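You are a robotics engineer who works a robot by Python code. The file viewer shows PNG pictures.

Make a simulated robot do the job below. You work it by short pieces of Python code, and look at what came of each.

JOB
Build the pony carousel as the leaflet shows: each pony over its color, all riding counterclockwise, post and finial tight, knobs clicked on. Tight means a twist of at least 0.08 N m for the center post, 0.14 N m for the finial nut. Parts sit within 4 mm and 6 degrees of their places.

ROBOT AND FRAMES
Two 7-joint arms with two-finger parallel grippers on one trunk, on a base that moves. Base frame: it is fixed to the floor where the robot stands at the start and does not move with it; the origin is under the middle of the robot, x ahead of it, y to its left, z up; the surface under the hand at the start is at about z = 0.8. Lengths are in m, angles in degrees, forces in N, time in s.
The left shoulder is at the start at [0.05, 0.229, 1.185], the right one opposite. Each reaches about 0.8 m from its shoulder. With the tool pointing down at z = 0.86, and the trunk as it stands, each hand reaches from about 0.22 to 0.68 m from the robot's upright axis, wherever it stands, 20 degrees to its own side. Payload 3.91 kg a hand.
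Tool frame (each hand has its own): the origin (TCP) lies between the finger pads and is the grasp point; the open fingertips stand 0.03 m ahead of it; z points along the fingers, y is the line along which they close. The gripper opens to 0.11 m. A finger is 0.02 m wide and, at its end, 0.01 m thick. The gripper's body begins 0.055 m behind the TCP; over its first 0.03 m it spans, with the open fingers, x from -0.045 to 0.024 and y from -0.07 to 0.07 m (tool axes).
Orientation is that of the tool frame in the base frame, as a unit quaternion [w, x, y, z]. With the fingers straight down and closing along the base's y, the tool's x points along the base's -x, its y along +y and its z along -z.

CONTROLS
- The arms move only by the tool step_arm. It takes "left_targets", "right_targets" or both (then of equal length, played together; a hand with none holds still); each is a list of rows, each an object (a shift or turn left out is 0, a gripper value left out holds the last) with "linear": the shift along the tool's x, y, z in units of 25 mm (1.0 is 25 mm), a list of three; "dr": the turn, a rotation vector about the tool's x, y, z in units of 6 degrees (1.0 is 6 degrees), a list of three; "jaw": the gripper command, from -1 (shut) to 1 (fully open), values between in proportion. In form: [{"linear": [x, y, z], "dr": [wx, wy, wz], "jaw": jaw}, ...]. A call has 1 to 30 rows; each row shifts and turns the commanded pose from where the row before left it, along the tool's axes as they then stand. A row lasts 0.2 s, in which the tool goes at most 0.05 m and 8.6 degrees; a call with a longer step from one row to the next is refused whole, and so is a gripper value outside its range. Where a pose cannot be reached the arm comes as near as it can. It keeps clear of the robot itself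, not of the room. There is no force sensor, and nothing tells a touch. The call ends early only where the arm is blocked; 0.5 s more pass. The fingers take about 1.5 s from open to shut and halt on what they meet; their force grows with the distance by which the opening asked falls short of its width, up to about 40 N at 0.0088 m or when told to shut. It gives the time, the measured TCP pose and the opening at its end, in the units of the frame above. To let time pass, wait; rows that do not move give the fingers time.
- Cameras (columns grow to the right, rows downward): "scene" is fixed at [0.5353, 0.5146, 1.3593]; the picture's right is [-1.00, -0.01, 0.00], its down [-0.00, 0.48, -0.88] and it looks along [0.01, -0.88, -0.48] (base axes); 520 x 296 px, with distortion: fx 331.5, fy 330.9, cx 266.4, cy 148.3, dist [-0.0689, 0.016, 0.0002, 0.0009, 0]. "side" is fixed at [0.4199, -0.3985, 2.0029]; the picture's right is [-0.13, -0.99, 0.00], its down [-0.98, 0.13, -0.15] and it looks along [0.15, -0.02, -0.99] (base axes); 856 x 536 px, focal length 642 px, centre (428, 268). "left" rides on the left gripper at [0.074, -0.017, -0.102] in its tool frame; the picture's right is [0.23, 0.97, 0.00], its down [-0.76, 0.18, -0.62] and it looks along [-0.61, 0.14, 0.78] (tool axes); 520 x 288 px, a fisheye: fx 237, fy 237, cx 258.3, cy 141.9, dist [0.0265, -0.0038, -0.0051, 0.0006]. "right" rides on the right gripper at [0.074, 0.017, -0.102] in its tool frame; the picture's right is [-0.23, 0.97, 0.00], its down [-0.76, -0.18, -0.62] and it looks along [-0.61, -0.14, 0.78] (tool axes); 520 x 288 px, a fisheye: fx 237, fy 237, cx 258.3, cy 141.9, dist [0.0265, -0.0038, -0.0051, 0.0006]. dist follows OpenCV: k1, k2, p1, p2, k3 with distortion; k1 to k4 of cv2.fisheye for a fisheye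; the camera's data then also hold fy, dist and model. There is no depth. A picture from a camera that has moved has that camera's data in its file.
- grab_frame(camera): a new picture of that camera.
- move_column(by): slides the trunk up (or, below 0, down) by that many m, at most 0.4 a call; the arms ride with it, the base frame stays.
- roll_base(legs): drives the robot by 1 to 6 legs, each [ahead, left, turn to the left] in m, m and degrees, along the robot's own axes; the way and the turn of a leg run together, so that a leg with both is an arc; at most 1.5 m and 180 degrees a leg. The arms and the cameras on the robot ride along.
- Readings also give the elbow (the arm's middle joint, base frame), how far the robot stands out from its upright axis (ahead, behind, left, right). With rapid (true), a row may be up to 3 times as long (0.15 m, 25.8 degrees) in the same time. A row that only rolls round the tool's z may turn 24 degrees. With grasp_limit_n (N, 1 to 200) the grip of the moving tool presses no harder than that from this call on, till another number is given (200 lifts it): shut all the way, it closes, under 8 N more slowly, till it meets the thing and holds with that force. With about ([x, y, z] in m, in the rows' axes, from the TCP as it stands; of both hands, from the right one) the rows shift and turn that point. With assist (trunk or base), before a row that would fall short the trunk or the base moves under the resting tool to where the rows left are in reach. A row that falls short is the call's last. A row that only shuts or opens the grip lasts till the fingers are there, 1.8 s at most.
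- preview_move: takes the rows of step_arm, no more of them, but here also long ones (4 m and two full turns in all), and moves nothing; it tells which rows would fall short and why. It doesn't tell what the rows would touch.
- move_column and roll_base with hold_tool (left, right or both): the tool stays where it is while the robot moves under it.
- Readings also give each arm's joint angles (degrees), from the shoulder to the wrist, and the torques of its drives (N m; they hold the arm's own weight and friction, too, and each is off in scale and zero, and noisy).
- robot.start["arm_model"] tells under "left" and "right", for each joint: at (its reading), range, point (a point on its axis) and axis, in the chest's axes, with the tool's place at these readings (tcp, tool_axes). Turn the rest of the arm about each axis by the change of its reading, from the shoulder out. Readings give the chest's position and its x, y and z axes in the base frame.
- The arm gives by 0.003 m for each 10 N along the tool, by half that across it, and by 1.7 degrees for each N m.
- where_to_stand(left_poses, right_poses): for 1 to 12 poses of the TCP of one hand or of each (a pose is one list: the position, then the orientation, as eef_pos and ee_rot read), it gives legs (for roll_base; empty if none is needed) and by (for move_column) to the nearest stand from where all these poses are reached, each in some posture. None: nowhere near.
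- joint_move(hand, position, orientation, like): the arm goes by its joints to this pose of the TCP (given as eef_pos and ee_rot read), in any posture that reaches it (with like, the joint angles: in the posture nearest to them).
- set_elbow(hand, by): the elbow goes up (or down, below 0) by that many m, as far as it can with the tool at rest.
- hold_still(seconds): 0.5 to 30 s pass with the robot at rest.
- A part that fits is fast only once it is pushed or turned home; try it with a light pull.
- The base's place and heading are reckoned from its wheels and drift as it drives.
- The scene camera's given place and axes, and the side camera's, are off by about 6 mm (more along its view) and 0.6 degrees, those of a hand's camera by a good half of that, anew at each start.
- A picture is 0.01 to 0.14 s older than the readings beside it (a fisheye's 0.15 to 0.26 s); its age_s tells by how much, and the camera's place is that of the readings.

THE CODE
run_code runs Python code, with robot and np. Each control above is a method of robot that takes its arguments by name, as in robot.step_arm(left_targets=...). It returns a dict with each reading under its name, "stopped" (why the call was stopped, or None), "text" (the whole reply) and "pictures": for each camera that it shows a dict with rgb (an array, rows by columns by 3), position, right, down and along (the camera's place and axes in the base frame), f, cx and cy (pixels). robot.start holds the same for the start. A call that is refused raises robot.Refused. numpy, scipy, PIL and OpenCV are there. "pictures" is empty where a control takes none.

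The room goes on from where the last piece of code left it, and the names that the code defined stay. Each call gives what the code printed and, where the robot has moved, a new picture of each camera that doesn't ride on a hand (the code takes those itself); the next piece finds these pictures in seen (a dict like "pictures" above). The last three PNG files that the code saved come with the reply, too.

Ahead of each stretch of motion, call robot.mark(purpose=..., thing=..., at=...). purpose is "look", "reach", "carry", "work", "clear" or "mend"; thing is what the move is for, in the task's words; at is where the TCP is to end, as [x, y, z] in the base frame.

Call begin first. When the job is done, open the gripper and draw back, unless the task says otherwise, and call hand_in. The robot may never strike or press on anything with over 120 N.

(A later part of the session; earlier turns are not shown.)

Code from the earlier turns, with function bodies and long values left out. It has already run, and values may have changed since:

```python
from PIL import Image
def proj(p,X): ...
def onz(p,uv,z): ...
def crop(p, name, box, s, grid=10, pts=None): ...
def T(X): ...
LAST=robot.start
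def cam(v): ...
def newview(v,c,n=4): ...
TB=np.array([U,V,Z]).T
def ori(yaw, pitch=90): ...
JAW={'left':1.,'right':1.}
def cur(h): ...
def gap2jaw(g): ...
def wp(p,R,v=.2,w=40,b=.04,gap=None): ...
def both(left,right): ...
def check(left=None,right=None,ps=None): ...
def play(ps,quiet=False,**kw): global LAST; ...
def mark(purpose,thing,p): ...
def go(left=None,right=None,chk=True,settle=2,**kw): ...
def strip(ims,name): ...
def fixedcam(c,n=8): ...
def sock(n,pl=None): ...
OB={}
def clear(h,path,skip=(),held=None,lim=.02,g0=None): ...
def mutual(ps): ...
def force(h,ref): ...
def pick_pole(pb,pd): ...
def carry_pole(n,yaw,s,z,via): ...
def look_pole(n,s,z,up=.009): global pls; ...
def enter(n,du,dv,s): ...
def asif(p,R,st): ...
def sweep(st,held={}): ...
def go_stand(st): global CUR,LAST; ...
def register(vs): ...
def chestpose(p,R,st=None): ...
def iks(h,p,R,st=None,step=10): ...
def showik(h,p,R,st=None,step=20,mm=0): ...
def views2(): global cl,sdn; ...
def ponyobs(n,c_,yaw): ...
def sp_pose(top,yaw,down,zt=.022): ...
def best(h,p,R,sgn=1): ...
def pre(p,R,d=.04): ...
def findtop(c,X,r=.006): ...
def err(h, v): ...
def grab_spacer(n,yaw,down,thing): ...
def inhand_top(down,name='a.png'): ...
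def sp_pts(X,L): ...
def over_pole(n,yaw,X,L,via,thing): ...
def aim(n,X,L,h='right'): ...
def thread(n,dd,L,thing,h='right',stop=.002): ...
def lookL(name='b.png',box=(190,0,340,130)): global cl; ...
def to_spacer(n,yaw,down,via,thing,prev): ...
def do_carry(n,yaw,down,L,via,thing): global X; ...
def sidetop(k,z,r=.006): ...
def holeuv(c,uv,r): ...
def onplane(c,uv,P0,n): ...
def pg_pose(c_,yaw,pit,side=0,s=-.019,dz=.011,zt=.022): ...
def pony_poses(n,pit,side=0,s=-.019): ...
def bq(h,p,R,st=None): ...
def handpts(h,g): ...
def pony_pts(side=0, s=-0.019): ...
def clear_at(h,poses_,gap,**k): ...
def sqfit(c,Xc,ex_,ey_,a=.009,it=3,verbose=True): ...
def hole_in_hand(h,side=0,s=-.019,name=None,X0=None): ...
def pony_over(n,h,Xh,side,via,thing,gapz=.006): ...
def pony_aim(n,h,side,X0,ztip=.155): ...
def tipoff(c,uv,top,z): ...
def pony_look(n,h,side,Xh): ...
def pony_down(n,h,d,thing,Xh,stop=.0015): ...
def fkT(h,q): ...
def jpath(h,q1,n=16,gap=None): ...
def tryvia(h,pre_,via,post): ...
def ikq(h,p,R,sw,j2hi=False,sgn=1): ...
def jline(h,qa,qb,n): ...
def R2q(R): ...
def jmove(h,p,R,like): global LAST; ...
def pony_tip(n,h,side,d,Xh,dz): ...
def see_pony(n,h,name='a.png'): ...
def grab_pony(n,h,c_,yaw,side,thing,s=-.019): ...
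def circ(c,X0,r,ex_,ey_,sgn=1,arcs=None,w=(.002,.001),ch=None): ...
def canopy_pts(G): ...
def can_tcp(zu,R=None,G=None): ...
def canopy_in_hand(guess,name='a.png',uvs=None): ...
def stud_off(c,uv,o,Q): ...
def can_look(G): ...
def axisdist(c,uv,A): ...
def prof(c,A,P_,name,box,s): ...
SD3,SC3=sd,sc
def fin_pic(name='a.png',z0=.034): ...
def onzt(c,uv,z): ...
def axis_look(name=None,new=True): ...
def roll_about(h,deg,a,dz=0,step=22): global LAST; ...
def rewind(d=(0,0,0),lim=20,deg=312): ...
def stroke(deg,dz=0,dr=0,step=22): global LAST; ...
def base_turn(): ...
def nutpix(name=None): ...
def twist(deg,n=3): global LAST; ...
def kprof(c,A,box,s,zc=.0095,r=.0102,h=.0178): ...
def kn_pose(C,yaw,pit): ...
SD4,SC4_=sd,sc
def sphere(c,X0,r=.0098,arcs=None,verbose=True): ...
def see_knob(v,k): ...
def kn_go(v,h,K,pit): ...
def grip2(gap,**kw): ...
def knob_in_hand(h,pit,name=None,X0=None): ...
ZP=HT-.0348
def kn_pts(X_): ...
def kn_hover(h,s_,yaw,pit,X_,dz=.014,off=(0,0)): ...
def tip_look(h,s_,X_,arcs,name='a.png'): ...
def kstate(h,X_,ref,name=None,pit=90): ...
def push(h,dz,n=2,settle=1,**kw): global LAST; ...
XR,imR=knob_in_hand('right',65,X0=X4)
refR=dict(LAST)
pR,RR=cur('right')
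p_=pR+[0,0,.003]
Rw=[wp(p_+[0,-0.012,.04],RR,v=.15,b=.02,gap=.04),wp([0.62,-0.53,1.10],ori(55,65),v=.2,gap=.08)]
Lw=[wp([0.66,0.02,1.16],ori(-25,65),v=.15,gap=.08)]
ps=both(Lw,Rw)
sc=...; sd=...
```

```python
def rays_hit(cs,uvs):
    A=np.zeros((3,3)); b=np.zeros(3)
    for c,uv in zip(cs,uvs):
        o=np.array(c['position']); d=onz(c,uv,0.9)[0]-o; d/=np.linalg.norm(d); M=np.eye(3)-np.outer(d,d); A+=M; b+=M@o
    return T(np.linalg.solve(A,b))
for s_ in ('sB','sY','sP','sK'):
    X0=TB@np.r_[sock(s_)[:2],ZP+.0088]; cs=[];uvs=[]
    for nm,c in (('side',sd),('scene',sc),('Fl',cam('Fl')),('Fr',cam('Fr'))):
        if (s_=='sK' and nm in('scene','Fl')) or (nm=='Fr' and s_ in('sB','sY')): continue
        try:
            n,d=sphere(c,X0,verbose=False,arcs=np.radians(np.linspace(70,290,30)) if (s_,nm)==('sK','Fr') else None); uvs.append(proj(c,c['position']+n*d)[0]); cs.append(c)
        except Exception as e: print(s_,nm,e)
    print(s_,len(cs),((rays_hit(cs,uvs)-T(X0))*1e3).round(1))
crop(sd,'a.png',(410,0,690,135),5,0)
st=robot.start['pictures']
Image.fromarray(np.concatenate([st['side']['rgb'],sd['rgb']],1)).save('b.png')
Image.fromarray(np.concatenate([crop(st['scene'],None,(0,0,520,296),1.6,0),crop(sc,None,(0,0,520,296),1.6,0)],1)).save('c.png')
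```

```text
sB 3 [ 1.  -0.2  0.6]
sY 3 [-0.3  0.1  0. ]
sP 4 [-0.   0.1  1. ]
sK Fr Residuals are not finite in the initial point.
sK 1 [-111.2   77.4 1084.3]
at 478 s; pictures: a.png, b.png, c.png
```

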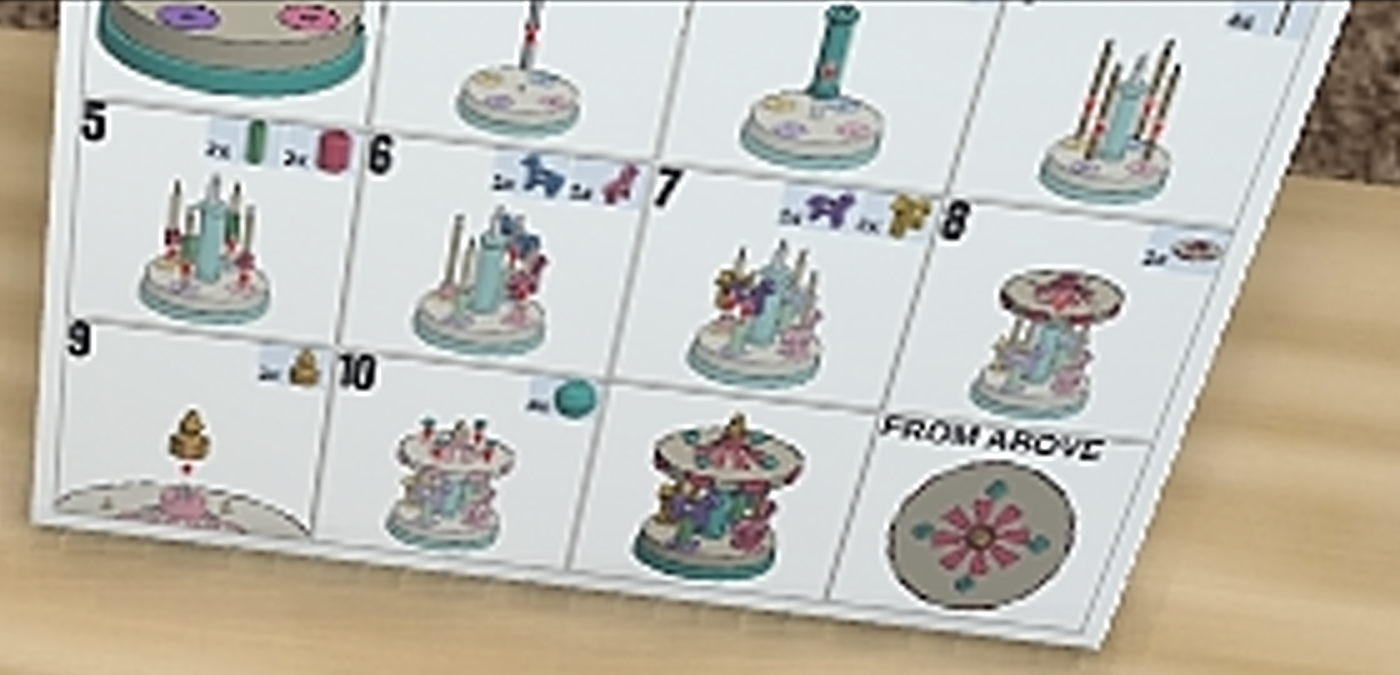

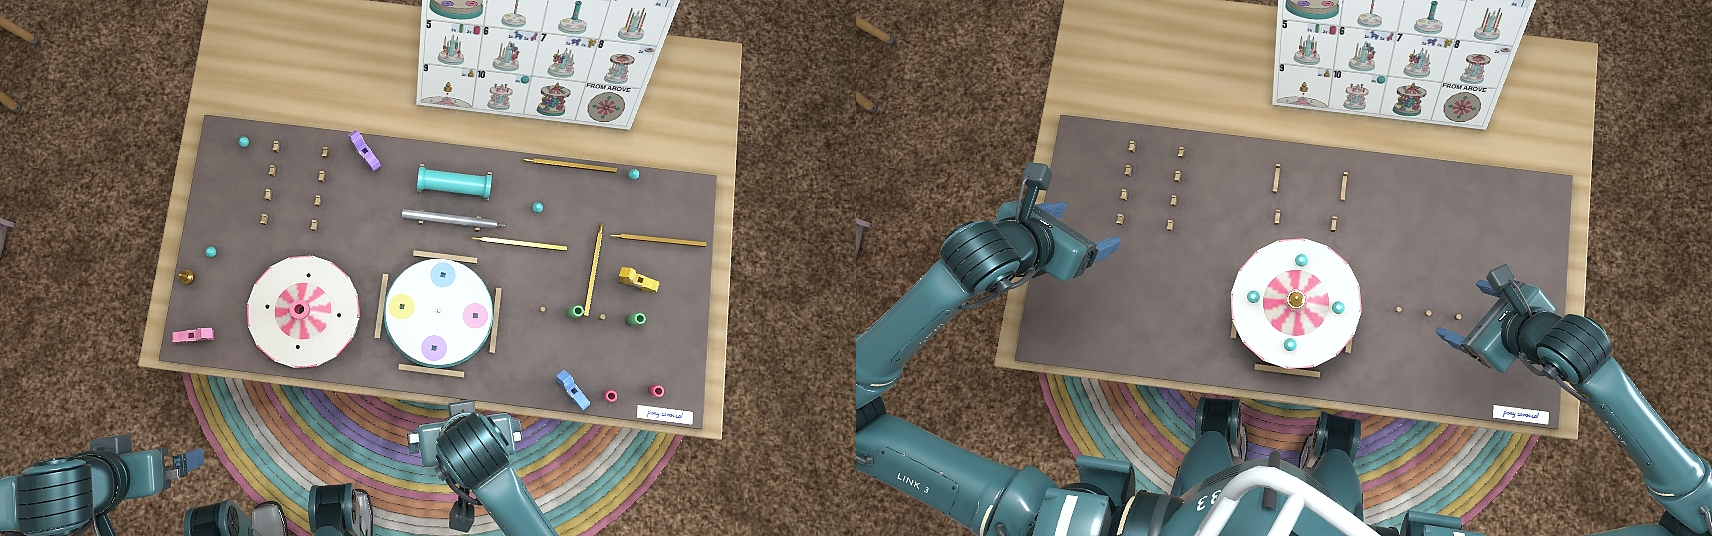

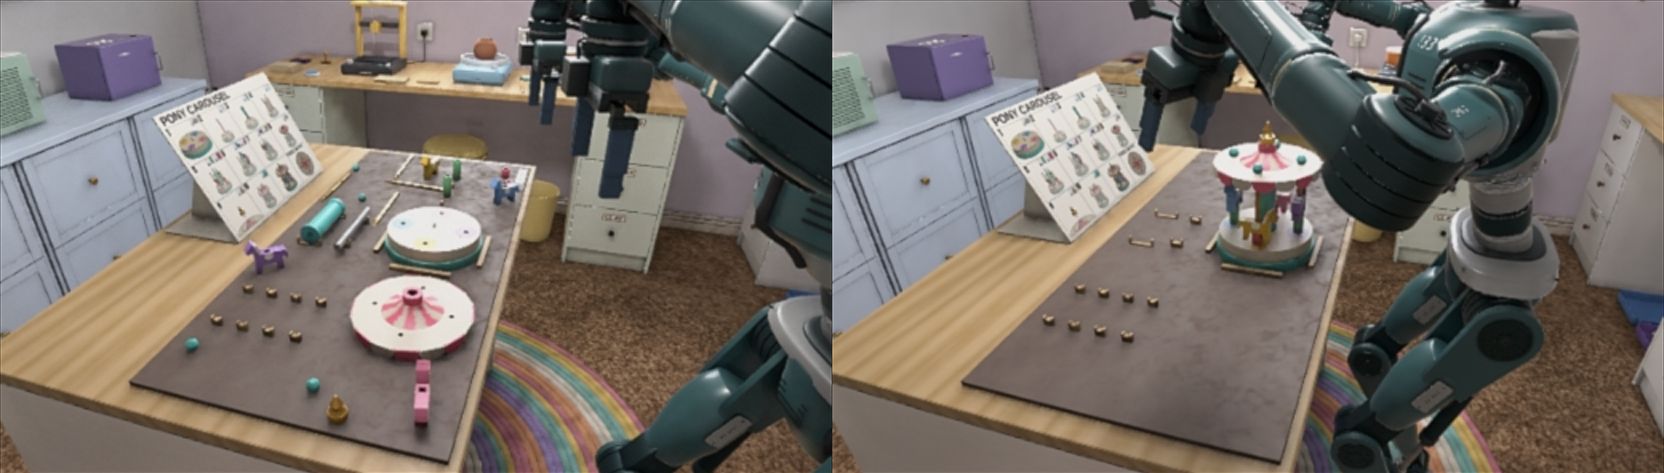

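```python
X0=TB@np.r_[sock('sK')[:2],ZP+.0088]; ims=[]
for c,hw in ((sd,10),(sc,7),(cam('Fl'),11),(cam('Fr'),16)):
    o=np.array(c['position']); n=(X0-o)/np.linalg.norm(X0-o); e1=np.cross(n,[1,0,0]); e1/=np.linalg.norm(e1); e2=np.cross(n,e1)
    u=proj(c,X0)[0].round().astype(int); ims.append(crop(c,None,(u[0]-hw,u[1]-hw,u[0]+hw,u[1]+hw),400/(2*hw),0,pts=proj(c,[X0+.0098*(np.cos(a)*e1+np.sin(a)*e2) for a in np.linspace(0,6.283,16,endpoint=False)]))[:399,:399])
strip(ims,'a.png')
```

```text
at 478 s; pictures: a.png
```

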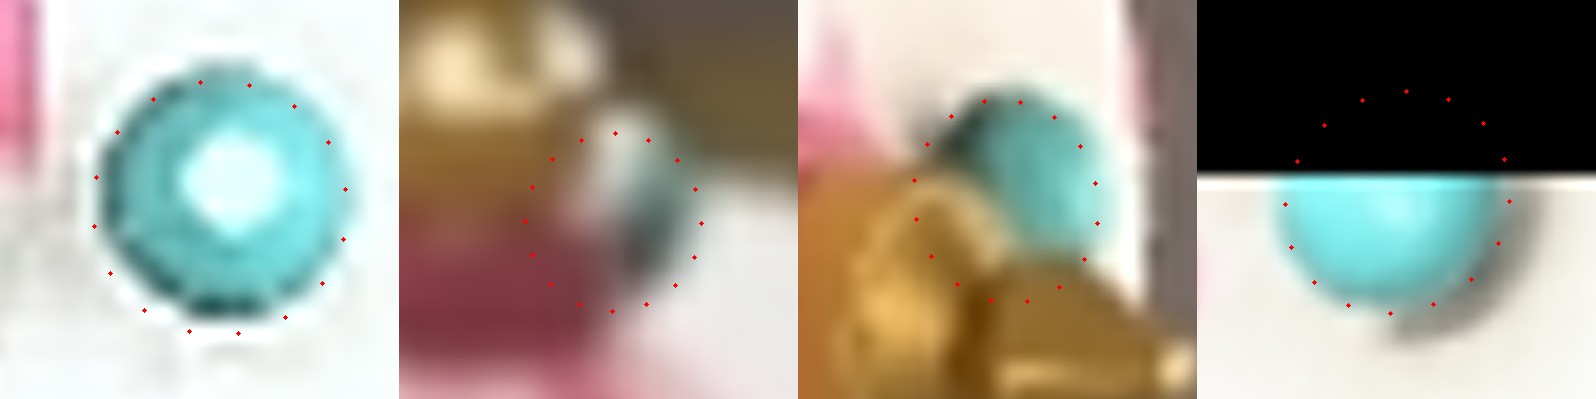

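Request:
hand_in()

```text
Handed in.
```

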